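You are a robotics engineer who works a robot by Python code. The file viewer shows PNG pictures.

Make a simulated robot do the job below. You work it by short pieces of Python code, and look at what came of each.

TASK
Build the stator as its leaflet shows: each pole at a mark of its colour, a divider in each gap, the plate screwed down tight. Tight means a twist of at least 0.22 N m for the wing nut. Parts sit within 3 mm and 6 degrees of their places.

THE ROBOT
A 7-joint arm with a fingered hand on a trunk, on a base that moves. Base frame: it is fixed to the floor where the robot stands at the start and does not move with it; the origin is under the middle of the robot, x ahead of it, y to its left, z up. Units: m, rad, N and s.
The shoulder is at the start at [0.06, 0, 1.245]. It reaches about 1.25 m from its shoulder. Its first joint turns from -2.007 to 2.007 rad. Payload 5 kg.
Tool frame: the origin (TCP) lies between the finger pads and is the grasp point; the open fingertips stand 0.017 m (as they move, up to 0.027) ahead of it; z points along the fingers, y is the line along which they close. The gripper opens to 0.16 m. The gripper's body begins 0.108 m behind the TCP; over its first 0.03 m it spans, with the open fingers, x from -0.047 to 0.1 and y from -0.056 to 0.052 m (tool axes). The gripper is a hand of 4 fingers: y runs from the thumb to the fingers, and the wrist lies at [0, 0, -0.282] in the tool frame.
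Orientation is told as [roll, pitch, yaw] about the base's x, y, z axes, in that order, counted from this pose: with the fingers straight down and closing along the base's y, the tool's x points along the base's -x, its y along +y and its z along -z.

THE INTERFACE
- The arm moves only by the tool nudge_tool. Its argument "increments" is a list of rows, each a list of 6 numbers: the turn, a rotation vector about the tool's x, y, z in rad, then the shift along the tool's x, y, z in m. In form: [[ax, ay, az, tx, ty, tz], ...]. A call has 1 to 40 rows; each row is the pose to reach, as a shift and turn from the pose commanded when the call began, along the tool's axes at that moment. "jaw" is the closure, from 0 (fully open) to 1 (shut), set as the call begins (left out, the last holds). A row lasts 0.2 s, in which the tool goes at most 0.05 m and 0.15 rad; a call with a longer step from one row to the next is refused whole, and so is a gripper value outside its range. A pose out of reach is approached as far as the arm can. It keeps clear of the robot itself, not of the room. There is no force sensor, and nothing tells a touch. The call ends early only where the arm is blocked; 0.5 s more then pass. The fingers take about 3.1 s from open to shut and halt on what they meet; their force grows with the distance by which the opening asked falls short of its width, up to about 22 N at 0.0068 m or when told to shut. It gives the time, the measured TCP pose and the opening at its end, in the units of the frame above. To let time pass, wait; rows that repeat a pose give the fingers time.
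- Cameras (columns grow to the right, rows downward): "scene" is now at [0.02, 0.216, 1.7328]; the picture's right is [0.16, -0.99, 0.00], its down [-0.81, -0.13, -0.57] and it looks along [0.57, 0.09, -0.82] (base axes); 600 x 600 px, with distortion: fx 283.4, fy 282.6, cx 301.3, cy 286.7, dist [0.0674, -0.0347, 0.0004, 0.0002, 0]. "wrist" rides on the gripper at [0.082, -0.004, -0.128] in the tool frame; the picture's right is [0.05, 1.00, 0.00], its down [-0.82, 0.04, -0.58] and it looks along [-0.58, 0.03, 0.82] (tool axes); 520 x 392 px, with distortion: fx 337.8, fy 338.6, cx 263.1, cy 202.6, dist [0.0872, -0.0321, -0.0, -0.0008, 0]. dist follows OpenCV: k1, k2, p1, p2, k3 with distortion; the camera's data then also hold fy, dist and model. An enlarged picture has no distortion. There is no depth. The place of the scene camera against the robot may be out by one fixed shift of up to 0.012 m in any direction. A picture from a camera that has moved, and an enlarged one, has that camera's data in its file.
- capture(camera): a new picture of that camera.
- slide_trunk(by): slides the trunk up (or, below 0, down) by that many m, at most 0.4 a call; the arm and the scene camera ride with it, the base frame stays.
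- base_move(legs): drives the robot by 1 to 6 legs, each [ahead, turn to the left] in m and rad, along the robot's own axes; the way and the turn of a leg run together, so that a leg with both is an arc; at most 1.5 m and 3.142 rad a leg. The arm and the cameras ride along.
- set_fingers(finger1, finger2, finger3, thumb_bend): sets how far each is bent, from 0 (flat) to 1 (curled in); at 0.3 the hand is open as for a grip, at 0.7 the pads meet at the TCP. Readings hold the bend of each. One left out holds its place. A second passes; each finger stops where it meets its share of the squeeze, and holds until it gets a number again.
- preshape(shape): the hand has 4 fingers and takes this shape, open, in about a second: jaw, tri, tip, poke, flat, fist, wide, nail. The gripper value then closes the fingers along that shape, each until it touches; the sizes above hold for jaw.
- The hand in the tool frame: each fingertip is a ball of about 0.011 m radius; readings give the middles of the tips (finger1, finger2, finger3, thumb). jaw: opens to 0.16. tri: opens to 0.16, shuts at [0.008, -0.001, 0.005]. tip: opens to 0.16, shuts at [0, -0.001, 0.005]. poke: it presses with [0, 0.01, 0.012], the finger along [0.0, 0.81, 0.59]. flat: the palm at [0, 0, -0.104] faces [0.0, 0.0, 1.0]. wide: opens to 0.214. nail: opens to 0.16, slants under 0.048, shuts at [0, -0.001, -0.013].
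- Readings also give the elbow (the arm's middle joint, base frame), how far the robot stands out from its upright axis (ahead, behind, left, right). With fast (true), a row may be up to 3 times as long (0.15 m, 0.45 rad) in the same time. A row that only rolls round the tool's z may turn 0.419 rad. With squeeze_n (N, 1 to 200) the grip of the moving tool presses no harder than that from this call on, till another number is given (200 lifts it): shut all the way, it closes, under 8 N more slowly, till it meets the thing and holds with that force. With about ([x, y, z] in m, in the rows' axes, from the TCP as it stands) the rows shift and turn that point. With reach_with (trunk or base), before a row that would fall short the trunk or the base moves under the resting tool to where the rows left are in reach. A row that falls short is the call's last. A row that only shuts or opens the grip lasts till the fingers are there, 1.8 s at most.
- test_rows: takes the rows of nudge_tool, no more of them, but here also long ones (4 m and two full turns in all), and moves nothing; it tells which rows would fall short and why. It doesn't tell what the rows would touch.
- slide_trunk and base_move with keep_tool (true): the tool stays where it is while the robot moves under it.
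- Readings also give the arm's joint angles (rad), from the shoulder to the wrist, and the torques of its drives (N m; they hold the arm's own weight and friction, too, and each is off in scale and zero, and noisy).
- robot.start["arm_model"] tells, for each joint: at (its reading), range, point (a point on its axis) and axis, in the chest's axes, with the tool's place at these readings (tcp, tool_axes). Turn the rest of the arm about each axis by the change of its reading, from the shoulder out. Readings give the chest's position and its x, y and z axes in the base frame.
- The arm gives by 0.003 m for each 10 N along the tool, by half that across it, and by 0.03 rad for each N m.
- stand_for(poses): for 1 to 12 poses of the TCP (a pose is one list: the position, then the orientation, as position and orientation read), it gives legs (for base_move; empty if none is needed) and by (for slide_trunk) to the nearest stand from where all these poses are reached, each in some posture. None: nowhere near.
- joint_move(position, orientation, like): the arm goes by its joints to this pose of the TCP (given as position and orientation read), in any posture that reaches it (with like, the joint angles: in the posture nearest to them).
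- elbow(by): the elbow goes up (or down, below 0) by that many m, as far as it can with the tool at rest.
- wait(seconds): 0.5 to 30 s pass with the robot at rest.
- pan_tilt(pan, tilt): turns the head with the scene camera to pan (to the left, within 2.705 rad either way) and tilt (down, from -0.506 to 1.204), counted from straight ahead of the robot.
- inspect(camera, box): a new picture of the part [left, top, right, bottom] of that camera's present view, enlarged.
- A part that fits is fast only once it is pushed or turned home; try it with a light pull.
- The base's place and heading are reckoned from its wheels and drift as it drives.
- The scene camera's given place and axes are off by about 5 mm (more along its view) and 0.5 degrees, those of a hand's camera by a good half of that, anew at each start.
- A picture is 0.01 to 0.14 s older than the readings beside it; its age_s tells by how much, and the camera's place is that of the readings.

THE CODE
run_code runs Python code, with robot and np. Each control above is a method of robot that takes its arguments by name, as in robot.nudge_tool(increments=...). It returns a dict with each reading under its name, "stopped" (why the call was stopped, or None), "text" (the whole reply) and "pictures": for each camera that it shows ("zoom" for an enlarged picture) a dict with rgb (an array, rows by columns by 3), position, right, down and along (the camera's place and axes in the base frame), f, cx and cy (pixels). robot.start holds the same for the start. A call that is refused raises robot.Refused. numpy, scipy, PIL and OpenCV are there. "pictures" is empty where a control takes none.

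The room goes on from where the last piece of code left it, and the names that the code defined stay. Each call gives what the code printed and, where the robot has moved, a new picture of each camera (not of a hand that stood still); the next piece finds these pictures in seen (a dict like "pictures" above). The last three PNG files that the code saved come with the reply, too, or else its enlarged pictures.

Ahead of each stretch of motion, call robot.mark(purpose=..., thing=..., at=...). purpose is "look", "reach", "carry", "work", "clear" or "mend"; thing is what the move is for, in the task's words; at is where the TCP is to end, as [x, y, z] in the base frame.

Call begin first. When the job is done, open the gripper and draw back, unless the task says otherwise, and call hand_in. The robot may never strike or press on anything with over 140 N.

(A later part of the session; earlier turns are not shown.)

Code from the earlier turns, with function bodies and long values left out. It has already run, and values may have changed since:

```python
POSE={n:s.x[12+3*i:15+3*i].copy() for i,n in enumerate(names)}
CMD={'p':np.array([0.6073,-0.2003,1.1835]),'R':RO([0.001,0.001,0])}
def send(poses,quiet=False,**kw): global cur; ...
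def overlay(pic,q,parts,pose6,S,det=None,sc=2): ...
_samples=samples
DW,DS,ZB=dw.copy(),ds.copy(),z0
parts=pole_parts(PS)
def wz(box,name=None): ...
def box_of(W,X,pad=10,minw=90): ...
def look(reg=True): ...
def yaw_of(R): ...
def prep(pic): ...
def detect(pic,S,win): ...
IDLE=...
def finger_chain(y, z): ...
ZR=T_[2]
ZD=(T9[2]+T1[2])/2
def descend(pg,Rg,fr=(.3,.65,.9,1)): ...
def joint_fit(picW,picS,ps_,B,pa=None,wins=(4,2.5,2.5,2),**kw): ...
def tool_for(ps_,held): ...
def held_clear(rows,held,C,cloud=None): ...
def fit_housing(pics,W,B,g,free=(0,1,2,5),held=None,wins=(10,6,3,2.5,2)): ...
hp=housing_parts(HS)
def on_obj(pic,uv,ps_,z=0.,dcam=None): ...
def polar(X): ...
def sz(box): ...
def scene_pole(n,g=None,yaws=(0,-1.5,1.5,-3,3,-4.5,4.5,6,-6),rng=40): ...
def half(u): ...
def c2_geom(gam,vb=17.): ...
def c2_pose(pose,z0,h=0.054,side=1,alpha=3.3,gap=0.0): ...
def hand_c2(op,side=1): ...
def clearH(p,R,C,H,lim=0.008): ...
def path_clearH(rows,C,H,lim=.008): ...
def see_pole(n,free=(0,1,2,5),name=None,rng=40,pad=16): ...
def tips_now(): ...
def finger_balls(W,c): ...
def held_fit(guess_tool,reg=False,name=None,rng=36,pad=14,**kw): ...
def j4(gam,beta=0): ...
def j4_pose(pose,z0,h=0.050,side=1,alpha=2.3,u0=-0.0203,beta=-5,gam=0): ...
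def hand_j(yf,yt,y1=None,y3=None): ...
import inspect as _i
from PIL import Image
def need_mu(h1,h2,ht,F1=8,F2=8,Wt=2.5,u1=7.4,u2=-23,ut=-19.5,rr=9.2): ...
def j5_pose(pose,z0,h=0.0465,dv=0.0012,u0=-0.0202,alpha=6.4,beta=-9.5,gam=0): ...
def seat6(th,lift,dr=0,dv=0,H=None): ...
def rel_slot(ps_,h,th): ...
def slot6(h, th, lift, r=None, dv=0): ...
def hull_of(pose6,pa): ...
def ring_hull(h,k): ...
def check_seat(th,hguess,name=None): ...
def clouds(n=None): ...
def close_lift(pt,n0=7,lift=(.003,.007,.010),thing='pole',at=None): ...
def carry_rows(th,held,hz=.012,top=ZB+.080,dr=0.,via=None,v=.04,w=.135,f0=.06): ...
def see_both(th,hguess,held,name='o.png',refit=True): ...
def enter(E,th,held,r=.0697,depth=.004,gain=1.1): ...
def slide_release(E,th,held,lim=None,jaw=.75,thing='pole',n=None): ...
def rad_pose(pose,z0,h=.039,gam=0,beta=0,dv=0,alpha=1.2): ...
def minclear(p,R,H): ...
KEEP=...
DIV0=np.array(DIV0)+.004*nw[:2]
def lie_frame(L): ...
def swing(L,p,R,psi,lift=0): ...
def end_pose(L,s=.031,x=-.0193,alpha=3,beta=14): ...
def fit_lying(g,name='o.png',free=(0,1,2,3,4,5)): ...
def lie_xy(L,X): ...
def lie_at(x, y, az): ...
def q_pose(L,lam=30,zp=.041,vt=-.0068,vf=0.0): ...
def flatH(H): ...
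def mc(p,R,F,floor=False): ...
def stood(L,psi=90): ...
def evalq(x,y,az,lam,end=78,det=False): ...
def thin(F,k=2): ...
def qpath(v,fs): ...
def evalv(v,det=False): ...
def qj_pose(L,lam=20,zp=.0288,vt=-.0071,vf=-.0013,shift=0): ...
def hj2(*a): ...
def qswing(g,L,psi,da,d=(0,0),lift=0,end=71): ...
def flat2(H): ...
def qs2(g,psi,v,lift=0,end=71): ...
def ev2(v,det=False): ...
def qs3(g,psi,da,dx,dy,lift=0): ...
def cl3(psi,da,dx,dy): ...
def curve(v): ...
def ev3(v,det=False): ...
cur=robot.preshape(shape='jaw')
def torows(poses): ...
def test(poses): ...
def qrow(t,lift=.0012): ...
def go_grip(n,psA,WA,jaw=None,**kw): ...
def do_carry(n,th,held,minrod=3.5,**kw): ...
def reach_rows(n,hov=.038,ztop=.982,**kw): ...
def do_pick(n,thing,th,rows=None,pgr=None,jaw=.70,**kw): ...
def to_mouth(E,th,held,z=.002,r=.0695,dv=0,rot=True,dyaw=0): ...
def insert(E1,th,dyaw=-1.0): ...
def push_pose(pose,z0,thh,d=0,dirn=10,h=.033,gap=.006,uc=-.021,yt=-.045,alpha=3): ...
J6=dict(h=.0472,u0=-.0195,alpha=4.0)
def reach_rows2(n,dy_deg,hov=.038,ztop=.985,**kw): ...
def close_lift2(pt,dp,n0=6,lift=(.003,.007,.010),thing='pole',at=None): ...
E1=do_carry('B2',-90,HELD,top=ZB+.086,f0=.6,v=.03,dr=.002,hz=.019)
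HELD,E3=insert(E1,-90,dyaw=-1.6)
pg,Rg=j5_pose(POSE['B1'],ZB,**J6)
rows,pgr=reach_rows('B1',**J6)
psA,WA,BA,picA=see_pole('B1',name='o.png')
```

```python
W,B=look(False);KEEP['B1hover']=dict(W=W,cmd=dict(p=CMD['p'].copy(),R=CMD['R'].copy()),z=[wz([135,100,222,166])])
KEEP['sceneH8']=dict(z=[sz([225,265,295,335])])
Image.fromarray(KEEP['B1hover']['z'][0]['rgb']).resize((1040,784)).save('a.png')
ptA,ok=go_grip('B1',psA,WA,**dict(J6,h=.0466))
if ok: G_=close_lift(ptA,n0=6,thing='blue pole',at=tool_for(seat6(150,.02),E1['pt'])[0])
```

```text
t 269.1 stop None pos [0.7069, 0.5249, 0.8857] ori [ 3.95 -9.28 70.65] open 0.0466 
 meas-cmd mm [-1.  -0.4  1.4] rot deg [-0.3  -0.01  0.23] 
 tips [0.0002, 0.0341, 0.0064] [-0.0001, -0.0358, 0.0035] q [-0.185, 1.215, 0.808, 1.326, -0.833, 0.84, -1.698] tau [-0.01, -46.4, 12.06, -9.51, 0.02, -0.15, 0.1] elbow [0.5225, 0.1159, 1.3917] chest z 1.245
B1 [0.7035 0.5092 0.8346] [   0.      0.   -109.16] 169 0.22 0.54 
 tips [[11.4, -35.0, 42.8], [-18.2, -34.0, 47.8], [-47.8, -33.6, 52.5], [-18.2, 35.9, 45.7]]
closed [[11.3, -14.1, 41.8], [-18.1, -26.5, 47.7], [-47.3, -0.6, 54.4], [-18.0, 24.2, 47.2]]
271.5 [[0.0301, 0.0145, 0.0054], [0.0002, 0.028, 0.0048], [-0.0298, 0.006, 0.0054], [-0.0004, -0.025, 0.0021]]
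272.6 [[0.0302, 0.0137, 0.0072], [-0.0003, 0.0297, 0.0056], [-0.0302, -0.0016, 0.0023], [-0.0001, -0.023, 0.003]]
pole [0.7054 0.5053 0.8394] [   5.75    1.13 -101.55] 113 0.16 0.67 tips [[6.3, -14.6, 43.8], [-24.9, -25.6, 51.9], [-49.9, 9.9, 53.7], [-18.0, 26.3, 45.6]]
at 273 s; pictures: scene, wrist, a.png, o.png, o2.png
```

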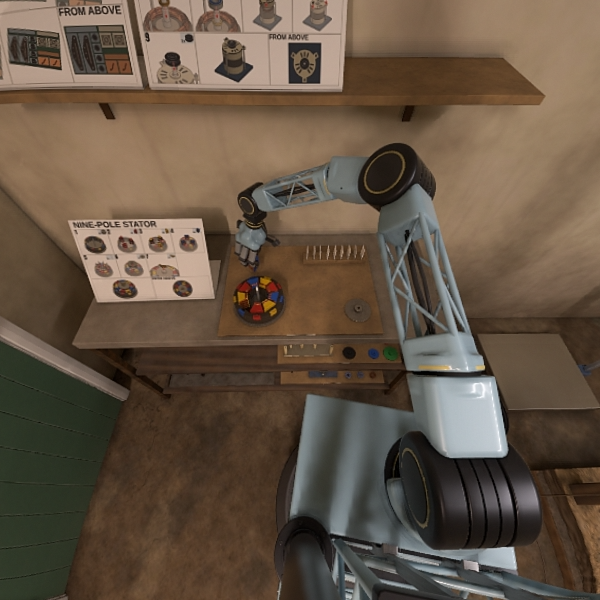

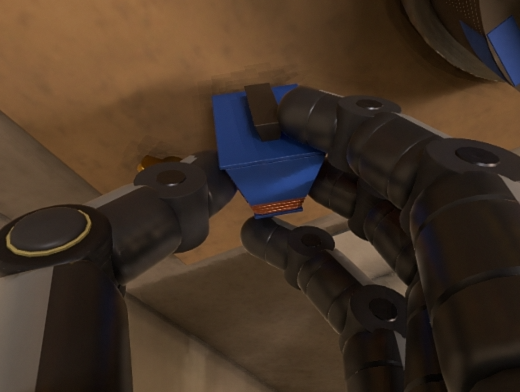

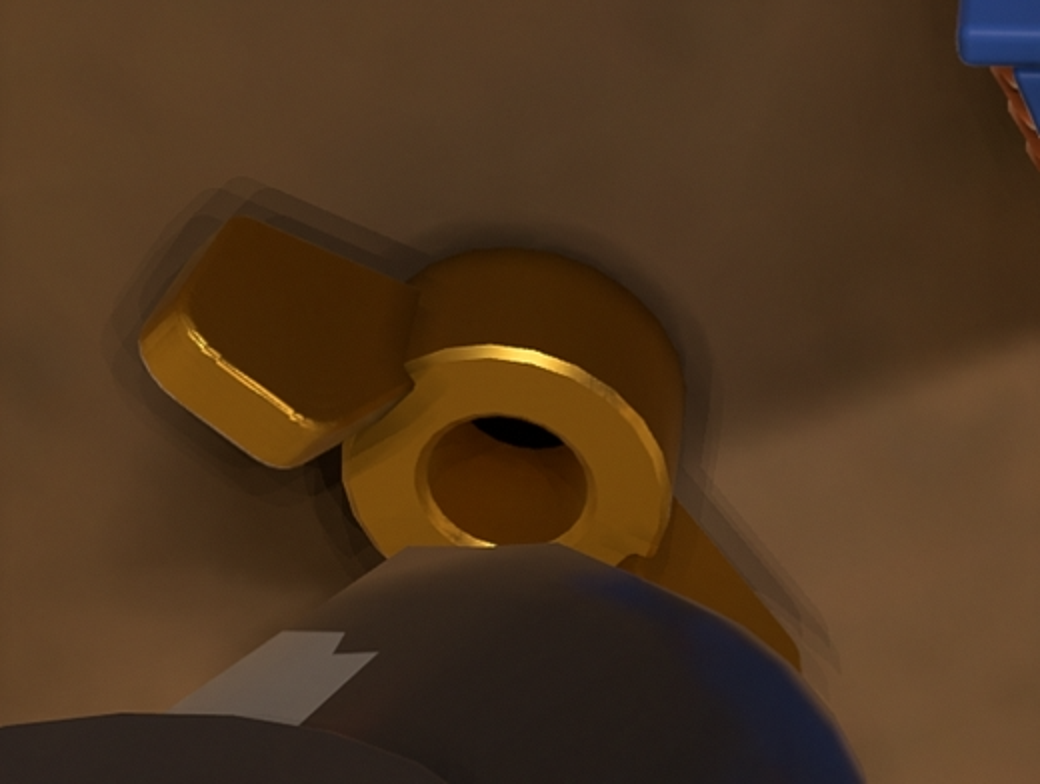

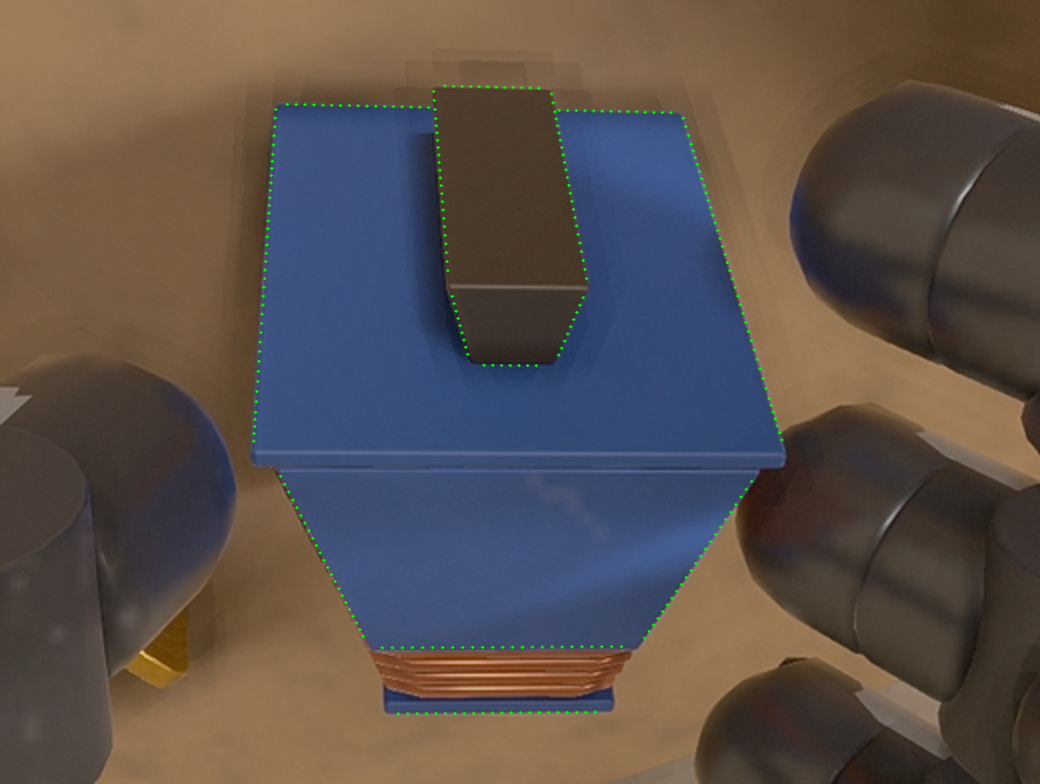

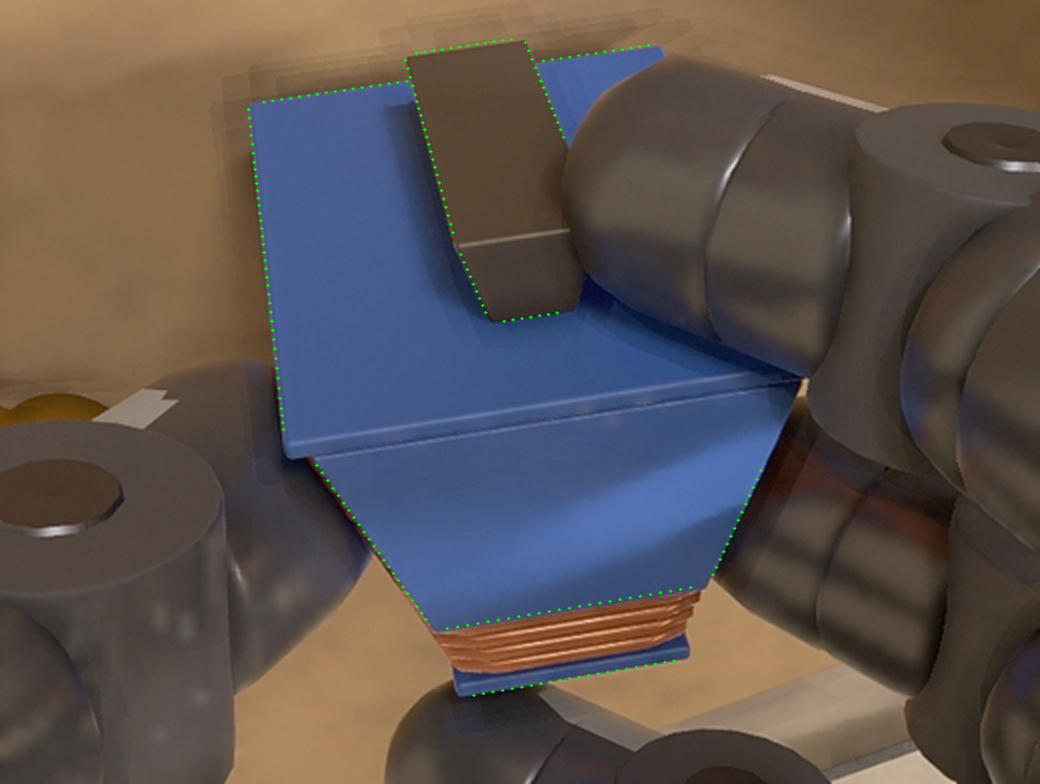

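```python
HELD=G_[0]
kw=dict(top=ZB+.086,f0=.12,v=.028,dr=.002,hz=.019,via=[(.60,.520,220),(.535,.520,182)],w=.125)
rows=carry_rows(150,HELD,**kw);C=clouds('B1');t=np.array(cur['fingertips'])*1000
print(len(rows),held_clear(rows,HELD,C),path_clearH(rows,C,hand_j(t[1,1],t[3,1],t[0,1],t[2,1]),.03),test(rows))
for p,R in rows: print(np.round(p,3),round(np.degrees(yaw_of(R)),1))
```

```text
22 {'Y1': (8.8, 21), 'R3': (8.8, 21)} {'thumb/rod': (25.3, 14), 'f3/rod': (10.3, 21)} every row is in reach
[0.706 0.525 0.9  ] 71.1
[0.7   0.524 0.917] 71.1
[0.693 0.522 0.939] 71.1
[0.685 0.521 0.959] 70.5
[0.674 0.52  0.97 ] 67.0
[0.659 0.52  0.972] 60.5
[0.644 0.52  0.972] 53.5
[0.629 0.52  0.972] 46.6
[0.614 0.52  0.972] 39.6
[0.6   0.52  0.972] 32.6
[0.587 0.52  0.972] 25.6
[0.575 0.52  0.972] 18.6
[0.563 0.52  0.972] 11.6
[0.551 0.52  0.972] 4.5
[0.539 0.519 0.972] -2.5
[0.528 0.515 0.972] -9.5
[0.517 0.507 0.972] -16.6
[0.506 0.499 0.972] -23.6
[0.495 0.491 0.972] -30.6
[0.49  0.484 0.969] -35.5
[0.492 0.479 0.965] -37.1
[0.495 0.478 0.963] -37.1
at 273 s; pictures: scene, wrist
```

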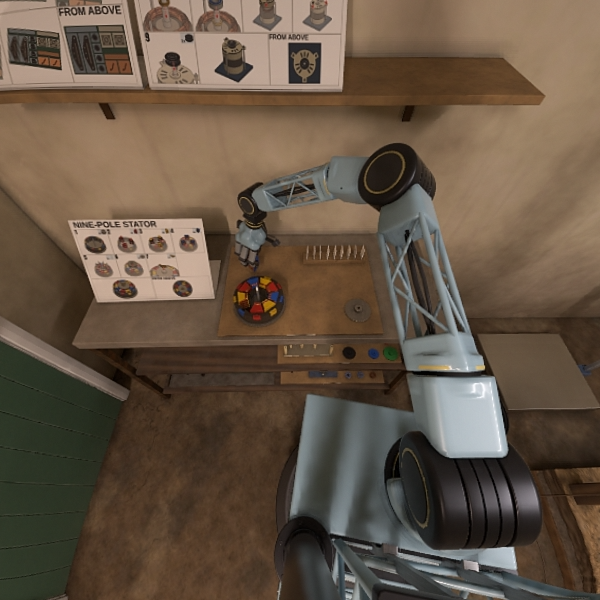

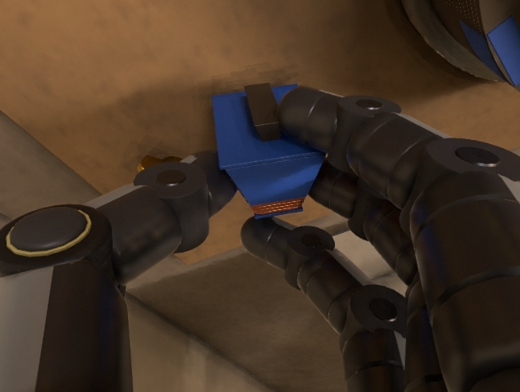

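```python
E1=do_carry('B1',150,HELD,**kw)
```

```text
22 {'Y1': (8.8, 21), 'R3': (8.8, 21)} {'f3/rod': (10.3, 21)} every row is in reach
t 277.4 stop None pos [0.4955, 0.4772, 0.9629] ori [  9.28  -7.56 -38.39] open 0.0175 
 meas-cmd mm [ 0.5 -0.7  0. ] rot deg [-0.44  0.12 -0.12] 
 tips [-0.0003, 0.028, 0.0061] [-0.0001, -0.023, 0.003] q [-0.822, 0.642, 0.079, 1.984, -0.476, 0.387, 0.4] tau [0.24, -38.65, 1.66, -10.31, -0.41, -0.15, 0.08] elbow [0.2822, 0.2466, 1.618] chest z 1.2446
[[0.0302, 0.0137, 0.0072], [-0.0003, 0.028, 0.0061], [-0.0306, -0.0022, 0.002], [-0.0001, -0.023, 0.003]]
pole n/med/inl 113 0.14 1.0 tips [[6.2, -14.6, 44.5], [-25.0, -24.1, 51.2], [-50.1, 10.4, 53.6], [-18.1, 26.3, 45.9]]
housing [0.5389 0.4561 0.891 ] 30.04 249 0.18 
 fit : tongue tip (r,v,z) [76.39 -1.11 29.81] face bottom [67.86 -1.07 18.39] rot [0.25 1.17 0.12] 
 held: tongue tip (r,v,z) [76.92 -1.13 30.57] face bottom [68.6  -1.1  18.98] rot [0.29 0.1  0.17]
at 277 s; pictures: scene, wrist, o.png
```

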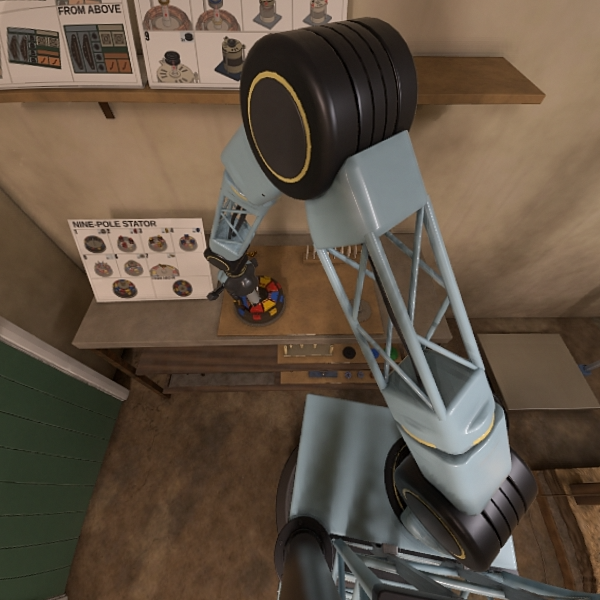

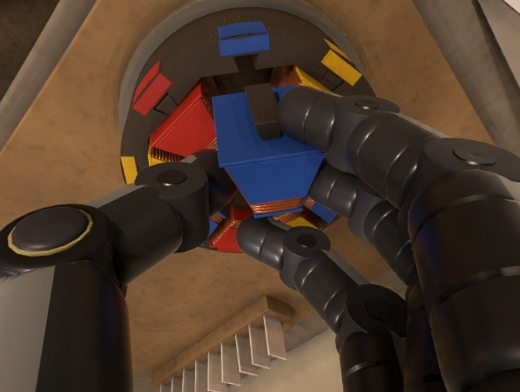

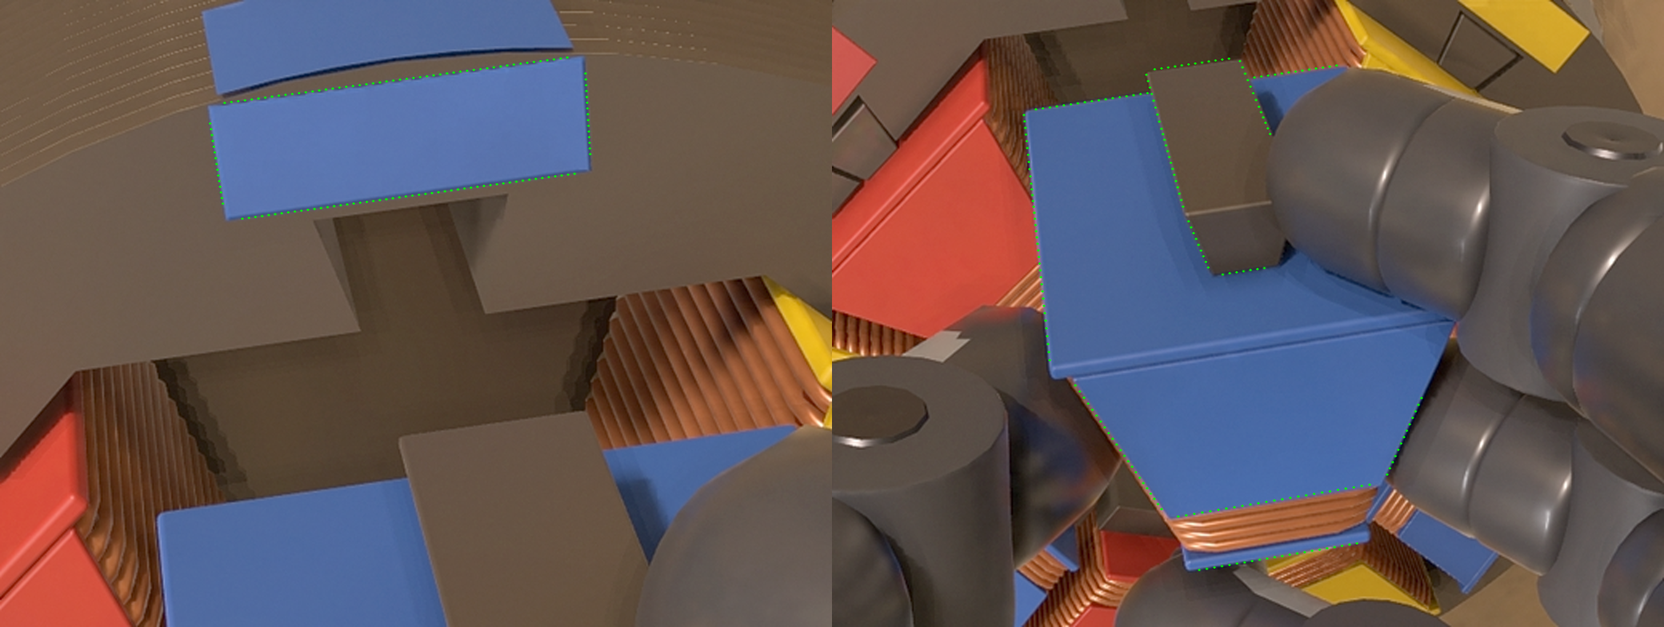

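```python
HELD,E3=insert(E1,150,dyaw=-1.5)
```

```text
move mm [ -1.4  -1.5 -27.9] [ 0.8  0.9 -1.6]
pole n/med/inl 118 0.11 0.99 tips [[6.3, -14.7, 43.8], [-24.7, -24.4, 51.1], [-50.0, 10.0, 54.2], [-18.2, 26.1, 45.9]]
housing [0.5397 0.4563 0.8904] 30.07 201 0.19 
 fit : tongue tip (r,v,z) [79.58  0.1   2.67] face bottom [71.57  0.26 -9.13] rot [-0.52 -1.4  -1.86] 
 held: tongue tip (r,v,z) [78.93  0.24  1.98] face bottom [70.68  0.4  -9.66] rot [-0.26 -0.23 -1.49]
move mm [ 1.1 -0.2 -5. ] [0. 0. 0.]
t 279.7 stop None pos [0.493, 0.4759, 0.9289] ori [  9.63  -6.07 -40.05] open 0.0174 
 meas-cmd mm [-1.6 -0.2 -1.1] rot deg [-0.04  0.19 -0.12] 
 tips [-0.0003, 0.028, 0.0061] [-0.0001, -0.023, 0.003] q [-0.824, 0.698, 0.065, 1.986, -0.469, 0.323, 0.424] tau [0.59, -38.62, 1.96, -11.74, -0.3, -0.66, 0.14] elbow [0.3005, 0.2627, 1.6007] chest z 1.2446
[[0.0304, 0.0133, 0.0067], [-0.0003, 0.028, 0.0061], [-0.0306, -0.0022, 0.002], [-0.0001, -0.023, 0.003]]
pole n/med/inl 101 0.16 1.0 tips [[6.0, -14.4, 44.4], [-25.3, -24.3, 51.0], [-50.3, 10.3, 53.6], [-18.4, 26.1, 45.7]]
housing [0.5405 0.4555 0.8906] 29.91 203 0.18 
 fit : tongue tip (r,v,z) [78.5  -0.07 -3.05] face bottom [ 70.35   0.06 -14.75] rot [-0.31 -0.7  -1.33] 
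 held: tongue tip (r,v,z) [77.91 -0.2  -3.55] face bottom [ 69.67  -0.04 -15.19] rot [-0.22 -0.26 -1.41]
at 280 s; pictures: scene, wrist, o1.png, o2.png
```

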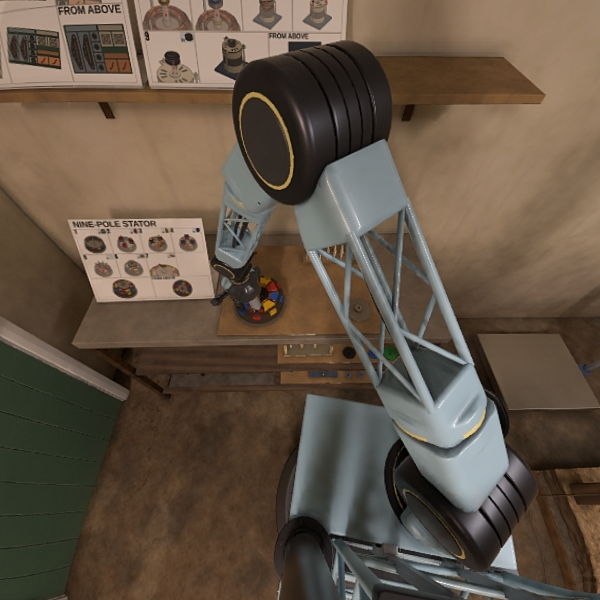

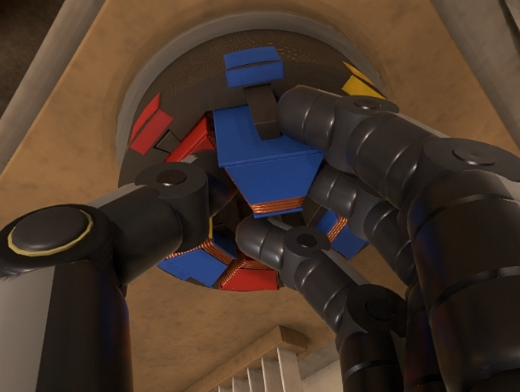

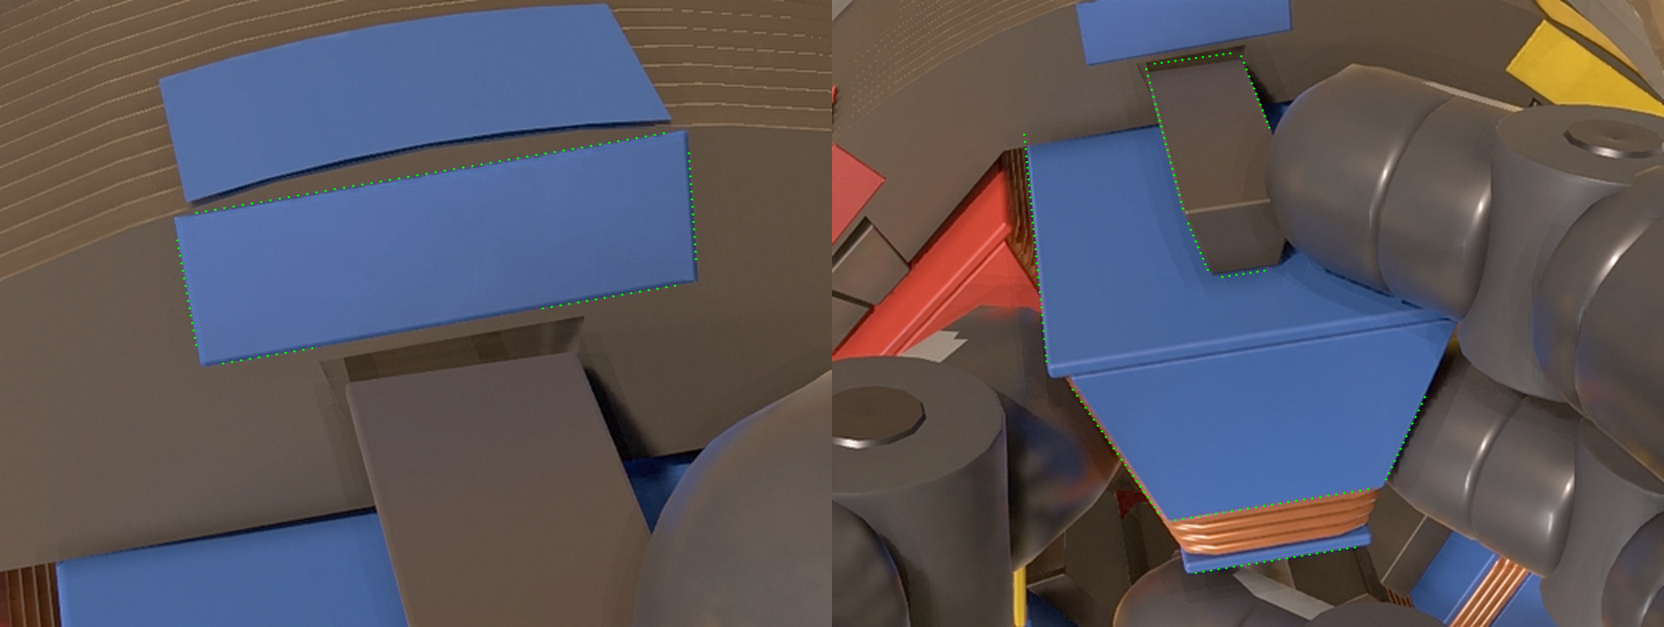

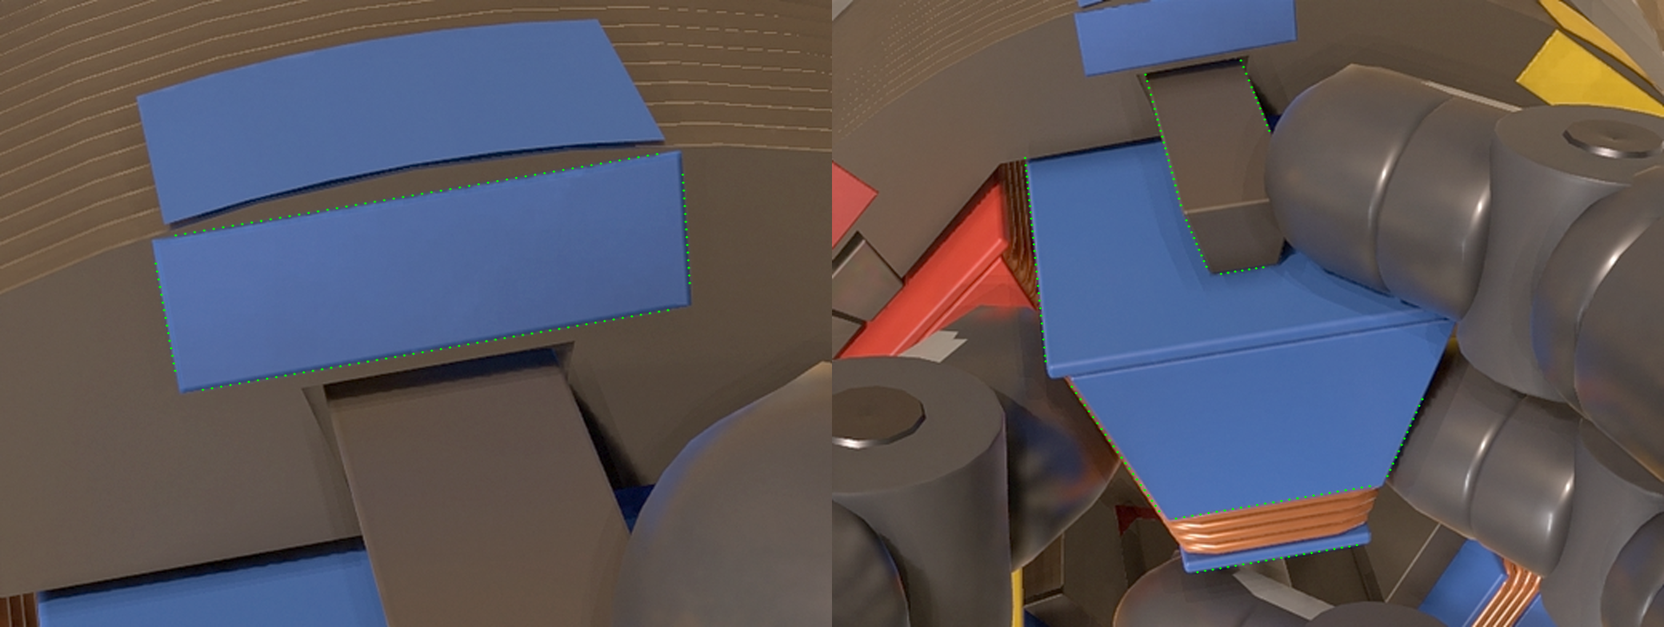

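```python
h_,ps_,W=slide_release(E3,150,HELD,thing='blue pole',n='B1',lim=-19.3,jaw=.76);print(cur['fingertips'],cur['position'],cur['joint torques'])
```

```text
down 4.1 to -19.3
[0.4947, 0.4761, 0.9247] [[0.0304, 0.0133, 0.0067], [-0.0003, 0.028, 0.0061], [-0.0306, -0.0022, 0.002], [-0.0001, -0.023, 0.003]] None
seat: face bottom (r,v,z) [ 70.11  -0.55 -48.51] tongue top [78.41 -0.52 -0.81] rot [0.   0.   0.19] 73 0.08 | housing [0.5392 0.4561 0.8916] 29.71
[[0.0307, 0.0288, 0.0072], [0.0005, 0.0345, 0.006], [-0.0301, 0.0288, 0.0064], [-0.0001, -0.0375, 0.0044]] [0.4945, 0.4765, 0.9264] [0.17, -34.84, 1.29, -8.3, -0.26, -0.21, 0.09]
at 283 s; pictures: scene, wrist, w.png, o.png
```

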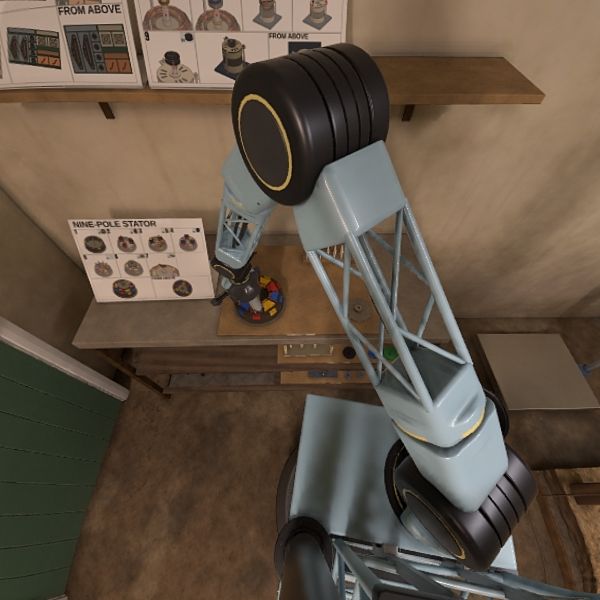

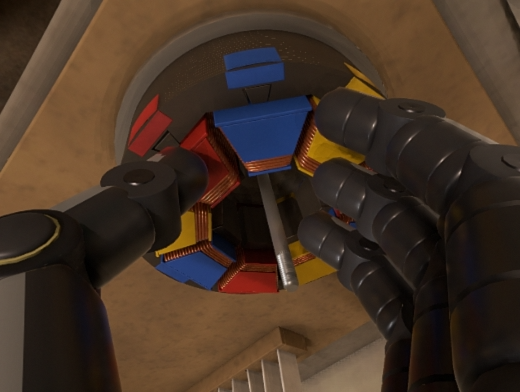

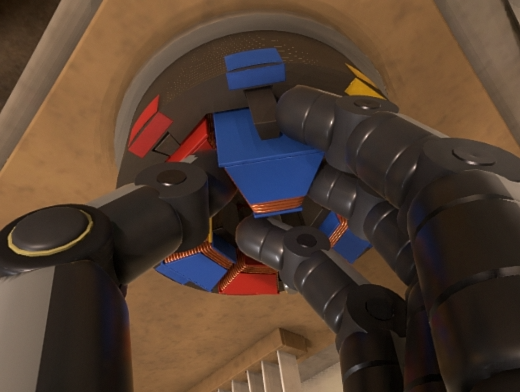

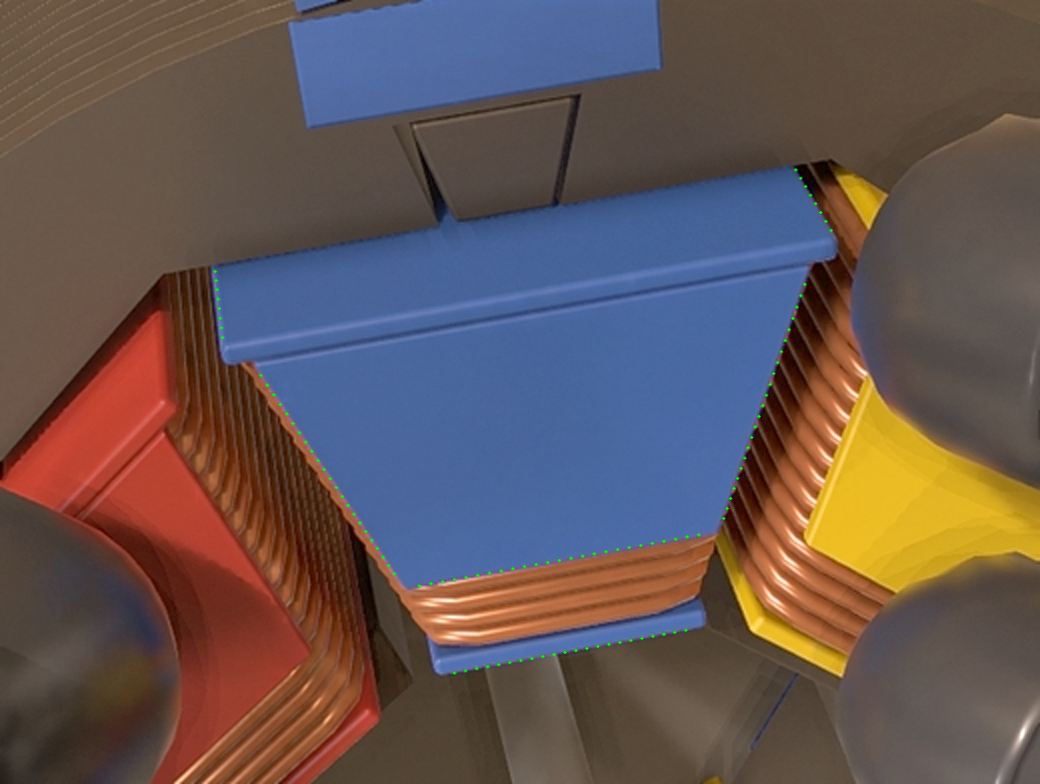

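```python
a=sz([68,215,208,305]);b=sz([85,252,150,302]);c=sz([140,252,205,302])
Image.fromarray(a['rgb']).resize((1200,1200)).save('a.png')
Image.fromarray(np.hstack([b['rgb'],c['rgb']])).resize((1600,800),Image.LANCZOS).save('b.png')
k=KEEP['sceneRack']['z'];Image.fromarray(np.hstack([k[1]['rgb'],k[2]['rgb']])).resize((1600,800),Image.LANCZOS).save('c.png')
print(DIV0, parts.keys(), hp.keys())
```

```text
[[0.7699 0.3166]
 [0.7749 0.289 ]
 [0.7798 0.2615]
 [0.7848 0.2339]
 [0.7898 0.2063]
 [0.7948 0.1787]
 [0.7998 0.1511]
 [0.8048 0.1235]
 [0.8097 0.0959]] dict_keys(['of', 'inf', 'body', 'cap', 'tongue', 'shoe']) dict_keys(['m0', 'm1', 'm2', 'm3', 'm4', 'm5', 'm6', 'm7', 'm8'])
at 283 s; pictures: a.png, b.png, c.png
```

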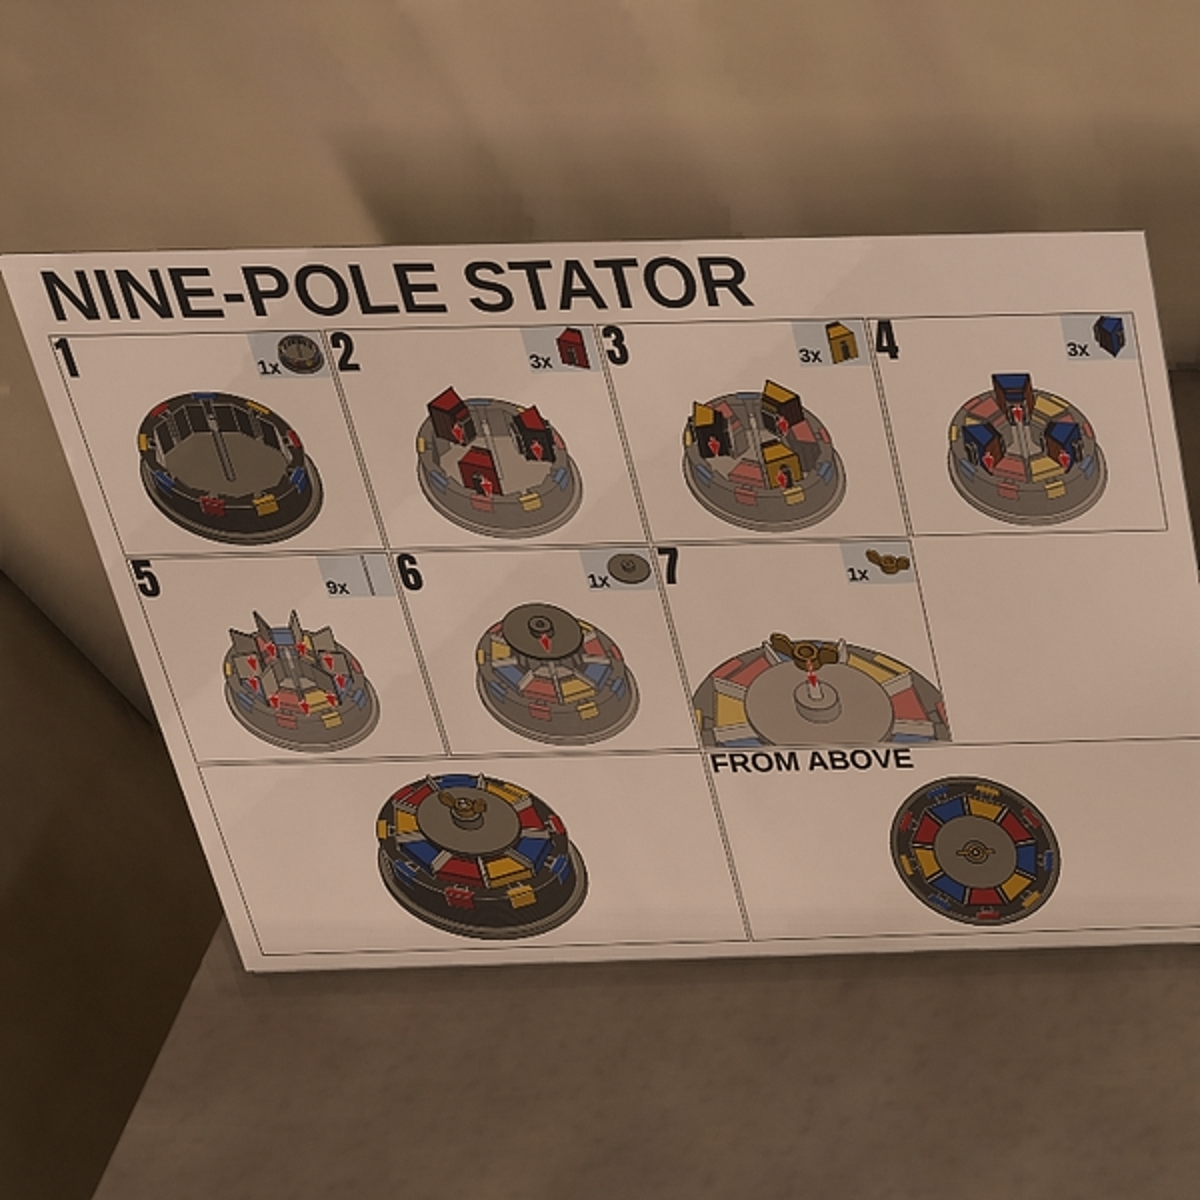

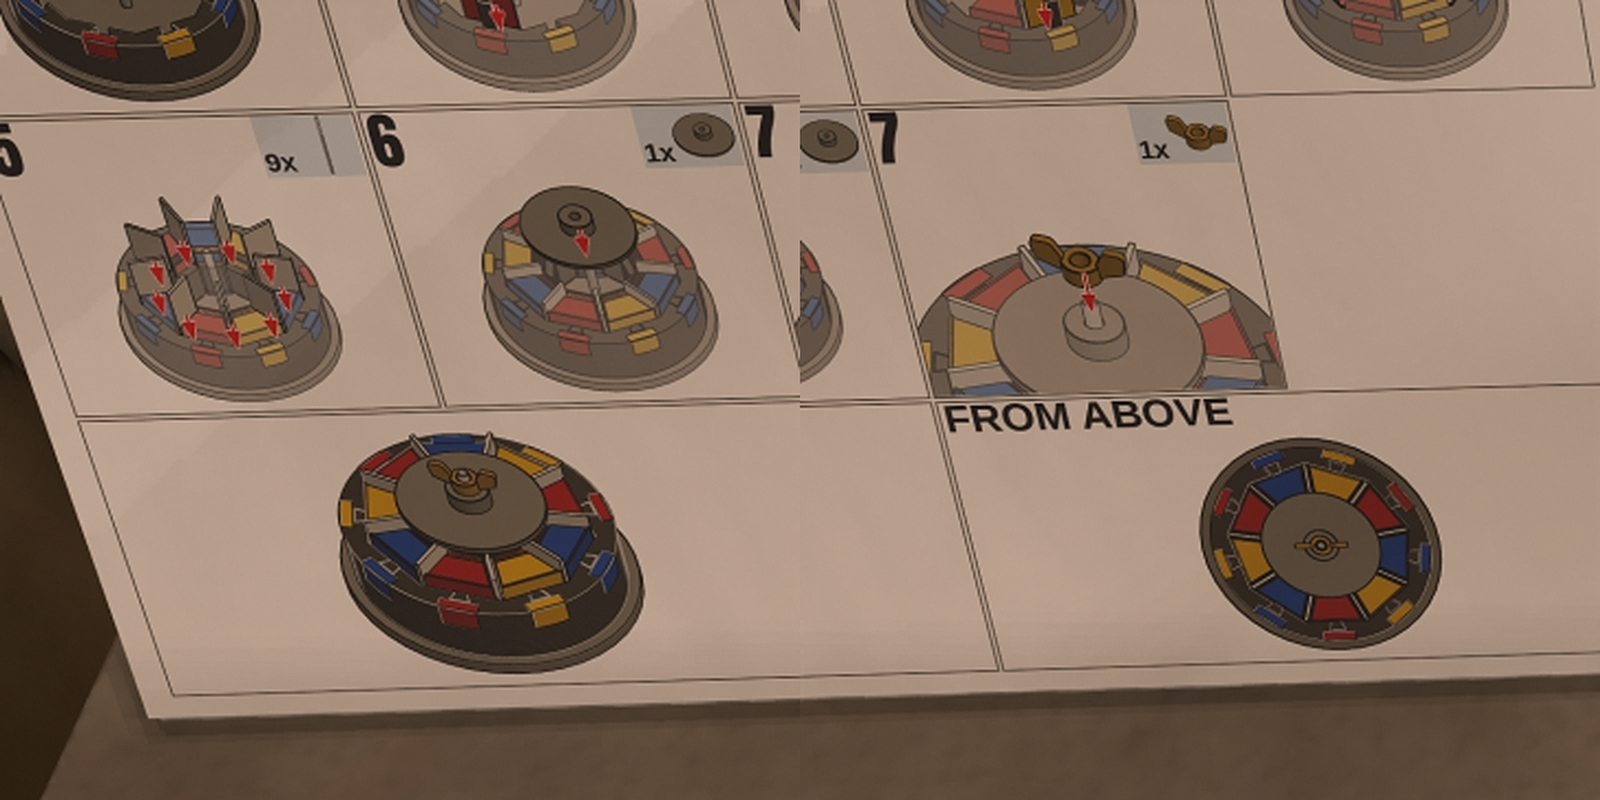

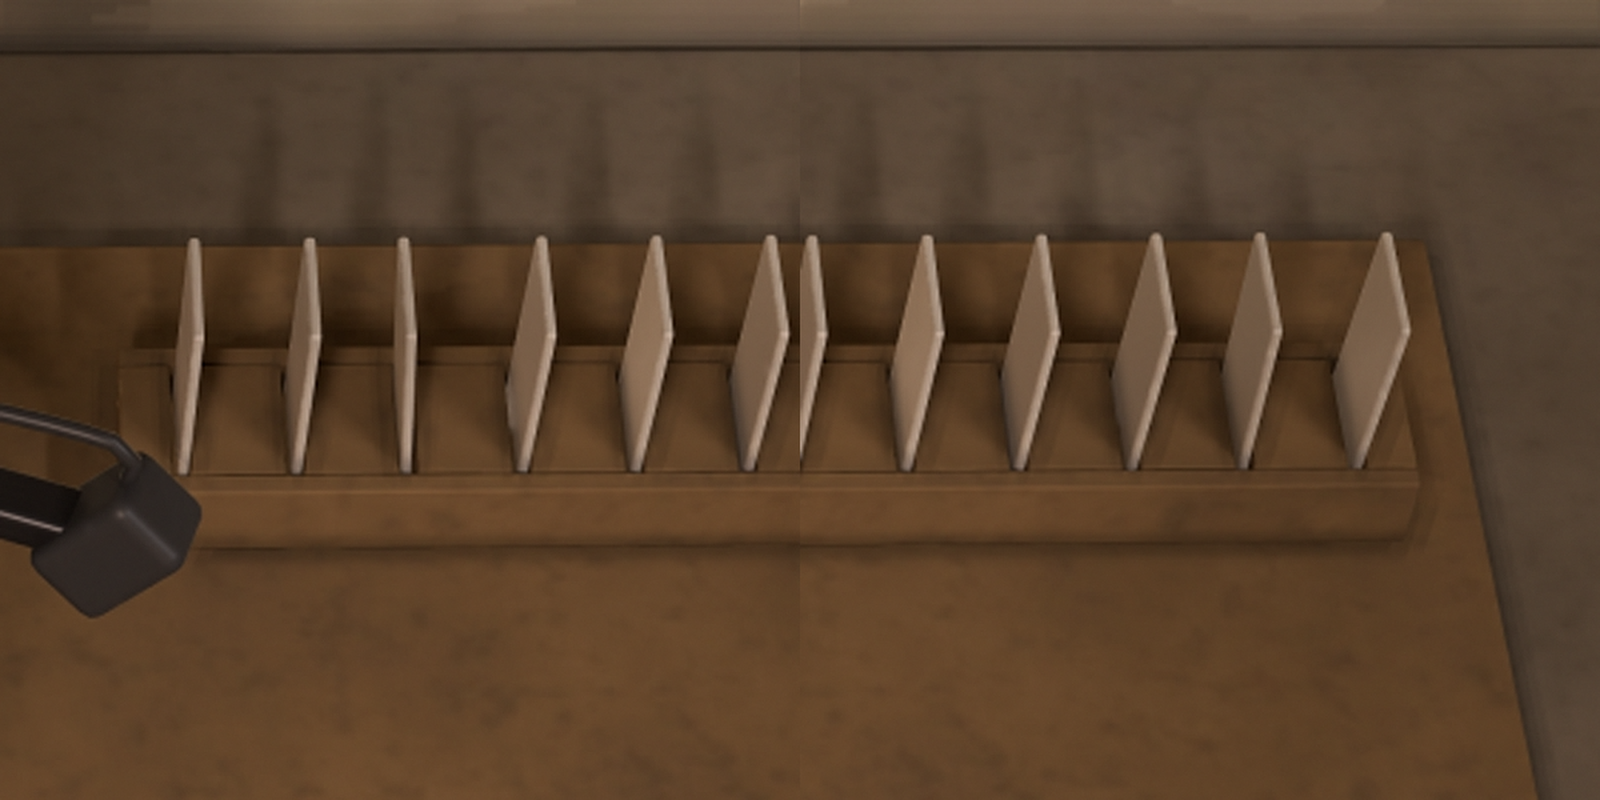

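```python
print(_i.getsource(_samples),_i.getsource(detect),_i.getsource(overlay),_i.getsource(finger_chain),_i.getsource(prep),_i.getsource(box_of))
print({k:(list(v.keys()),len(v['z'])) for k,v in KEEP.items()},ZD-ZB,ZR-ZB,IDLE)
ims=[KEEP['Y2hover']['W']['rgb'],KEEP['R3hover']['W']['rgb'],KEEP['R3low']['W']['rgb']]+[z['rgb'] for z in KEEP['Y2hover']['z'][:1]]+[z['rgb'] for z in KEEP['R3hover']['z'][:1]]+[z['rgb'] for z in KEEP['R3low']['z'][:1]]
Image.fromarray(np.vstack([np.hstack(ims[:3]),np.hstack(ims[3:6])])).save('a.png')
```

```text
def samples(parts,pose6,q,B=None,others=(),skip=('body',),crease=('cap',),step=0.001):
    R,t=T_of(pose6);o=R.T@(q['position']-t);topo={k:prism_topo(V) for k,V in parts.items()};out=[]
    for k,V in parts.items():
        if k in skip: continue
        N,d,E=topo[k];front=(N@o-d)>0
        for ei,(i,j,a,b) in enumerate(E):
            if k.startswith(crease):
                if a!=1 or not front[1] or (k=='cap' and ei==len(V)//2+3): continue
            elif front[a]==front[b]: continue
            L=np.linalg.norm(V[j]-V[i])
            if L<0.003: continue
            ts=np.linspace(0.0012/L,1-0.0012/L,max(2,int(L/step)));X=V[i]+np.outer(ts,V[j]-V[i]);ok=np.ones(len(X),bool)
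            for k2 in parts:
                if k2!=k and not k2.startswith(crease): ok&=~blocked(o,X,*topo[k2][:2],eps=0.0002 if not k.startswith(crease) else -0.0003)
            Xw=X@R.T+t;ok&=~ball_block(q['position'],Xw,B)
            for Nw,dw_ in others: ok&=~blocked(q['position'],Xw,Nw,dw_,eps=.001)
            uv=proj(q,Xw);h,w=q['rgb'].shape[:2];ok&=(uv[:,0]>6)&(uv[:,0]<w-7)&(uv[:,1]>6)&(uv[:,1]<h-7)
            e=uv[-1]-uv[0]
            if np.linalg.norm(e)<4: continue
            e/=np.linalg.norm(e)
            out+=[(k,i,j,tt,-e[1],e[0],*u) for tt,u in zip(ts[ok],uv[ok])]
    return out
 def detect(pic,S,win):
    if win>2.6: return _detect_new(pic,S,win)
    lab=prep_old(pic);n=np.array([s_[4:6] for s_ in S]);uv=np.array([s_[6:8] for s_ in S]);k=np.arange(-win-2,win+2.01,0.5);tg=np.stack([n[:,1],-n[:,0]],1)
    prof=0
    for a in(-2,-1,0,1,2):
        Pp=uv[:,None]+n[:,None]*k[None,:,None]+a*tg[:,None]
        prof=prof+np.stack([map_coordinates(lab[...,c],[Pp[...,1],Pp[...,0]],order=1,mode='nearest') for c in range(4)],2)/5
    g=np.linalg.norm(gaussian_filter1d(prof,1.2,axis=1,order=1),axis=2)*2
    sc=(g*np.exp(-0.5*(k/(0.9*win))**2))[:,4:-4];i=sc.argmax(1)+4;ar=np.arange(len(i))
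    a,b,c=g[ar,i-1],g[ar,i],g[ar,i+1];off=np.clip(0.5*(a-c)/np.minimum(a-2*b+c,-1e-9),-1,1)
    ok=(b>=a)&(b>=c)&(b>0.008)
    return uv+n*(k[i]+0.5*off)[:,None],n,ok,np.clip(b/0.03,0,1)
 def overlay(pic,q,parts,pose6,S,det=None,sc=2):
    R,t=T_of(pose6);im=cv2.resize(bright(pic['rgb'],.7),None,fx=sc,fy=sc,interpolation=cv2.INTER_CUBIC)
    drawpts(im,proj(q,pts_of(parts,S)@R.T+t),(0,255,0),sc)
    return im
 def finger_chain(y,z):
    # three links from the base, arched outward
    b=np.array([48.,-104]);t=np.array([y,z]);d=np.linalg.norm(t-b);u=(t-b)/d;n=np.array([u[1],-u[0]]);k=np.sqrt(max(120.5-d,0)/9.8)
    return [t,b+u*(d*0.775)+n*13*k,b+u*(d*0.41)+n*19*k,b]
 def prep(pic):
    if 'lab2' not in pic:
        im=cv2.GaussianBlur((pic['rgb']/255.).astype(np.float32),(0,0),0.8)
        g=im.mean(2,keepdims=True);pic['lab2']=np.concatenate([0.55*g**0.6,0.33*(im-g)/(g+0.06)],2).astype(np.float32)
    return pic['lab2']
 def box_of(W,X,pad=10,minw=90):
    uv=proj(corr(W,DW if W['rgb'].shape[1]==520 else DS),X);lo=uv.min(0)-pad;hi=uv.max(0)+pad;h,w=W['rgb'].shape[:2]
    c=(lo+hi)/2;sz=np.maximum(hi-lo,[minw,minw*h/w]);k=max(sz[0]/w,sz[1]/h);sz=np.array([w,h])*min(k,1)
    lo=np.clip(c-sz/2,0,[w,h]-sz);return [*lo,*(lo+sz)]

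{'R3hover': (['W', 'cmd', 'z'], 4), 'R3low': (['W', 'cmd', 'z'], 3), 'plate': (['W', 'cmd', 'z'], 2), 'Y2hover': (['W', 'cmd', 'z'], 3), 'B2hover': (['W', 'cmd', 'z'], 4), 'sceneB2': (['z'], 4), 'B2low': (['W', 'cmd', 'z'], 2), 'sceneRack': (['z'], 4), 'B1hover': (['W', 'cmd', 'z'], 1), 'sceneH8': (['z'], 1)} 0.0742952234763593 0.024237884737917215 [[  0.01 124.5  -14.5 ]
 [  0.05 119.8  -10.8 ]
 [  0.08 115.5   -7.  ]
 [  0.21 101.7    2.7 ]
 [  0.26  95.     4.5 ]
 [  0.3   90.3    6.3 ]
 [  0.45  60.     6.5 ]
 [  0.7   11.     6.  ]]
at 283 s; pictures: a.png
```

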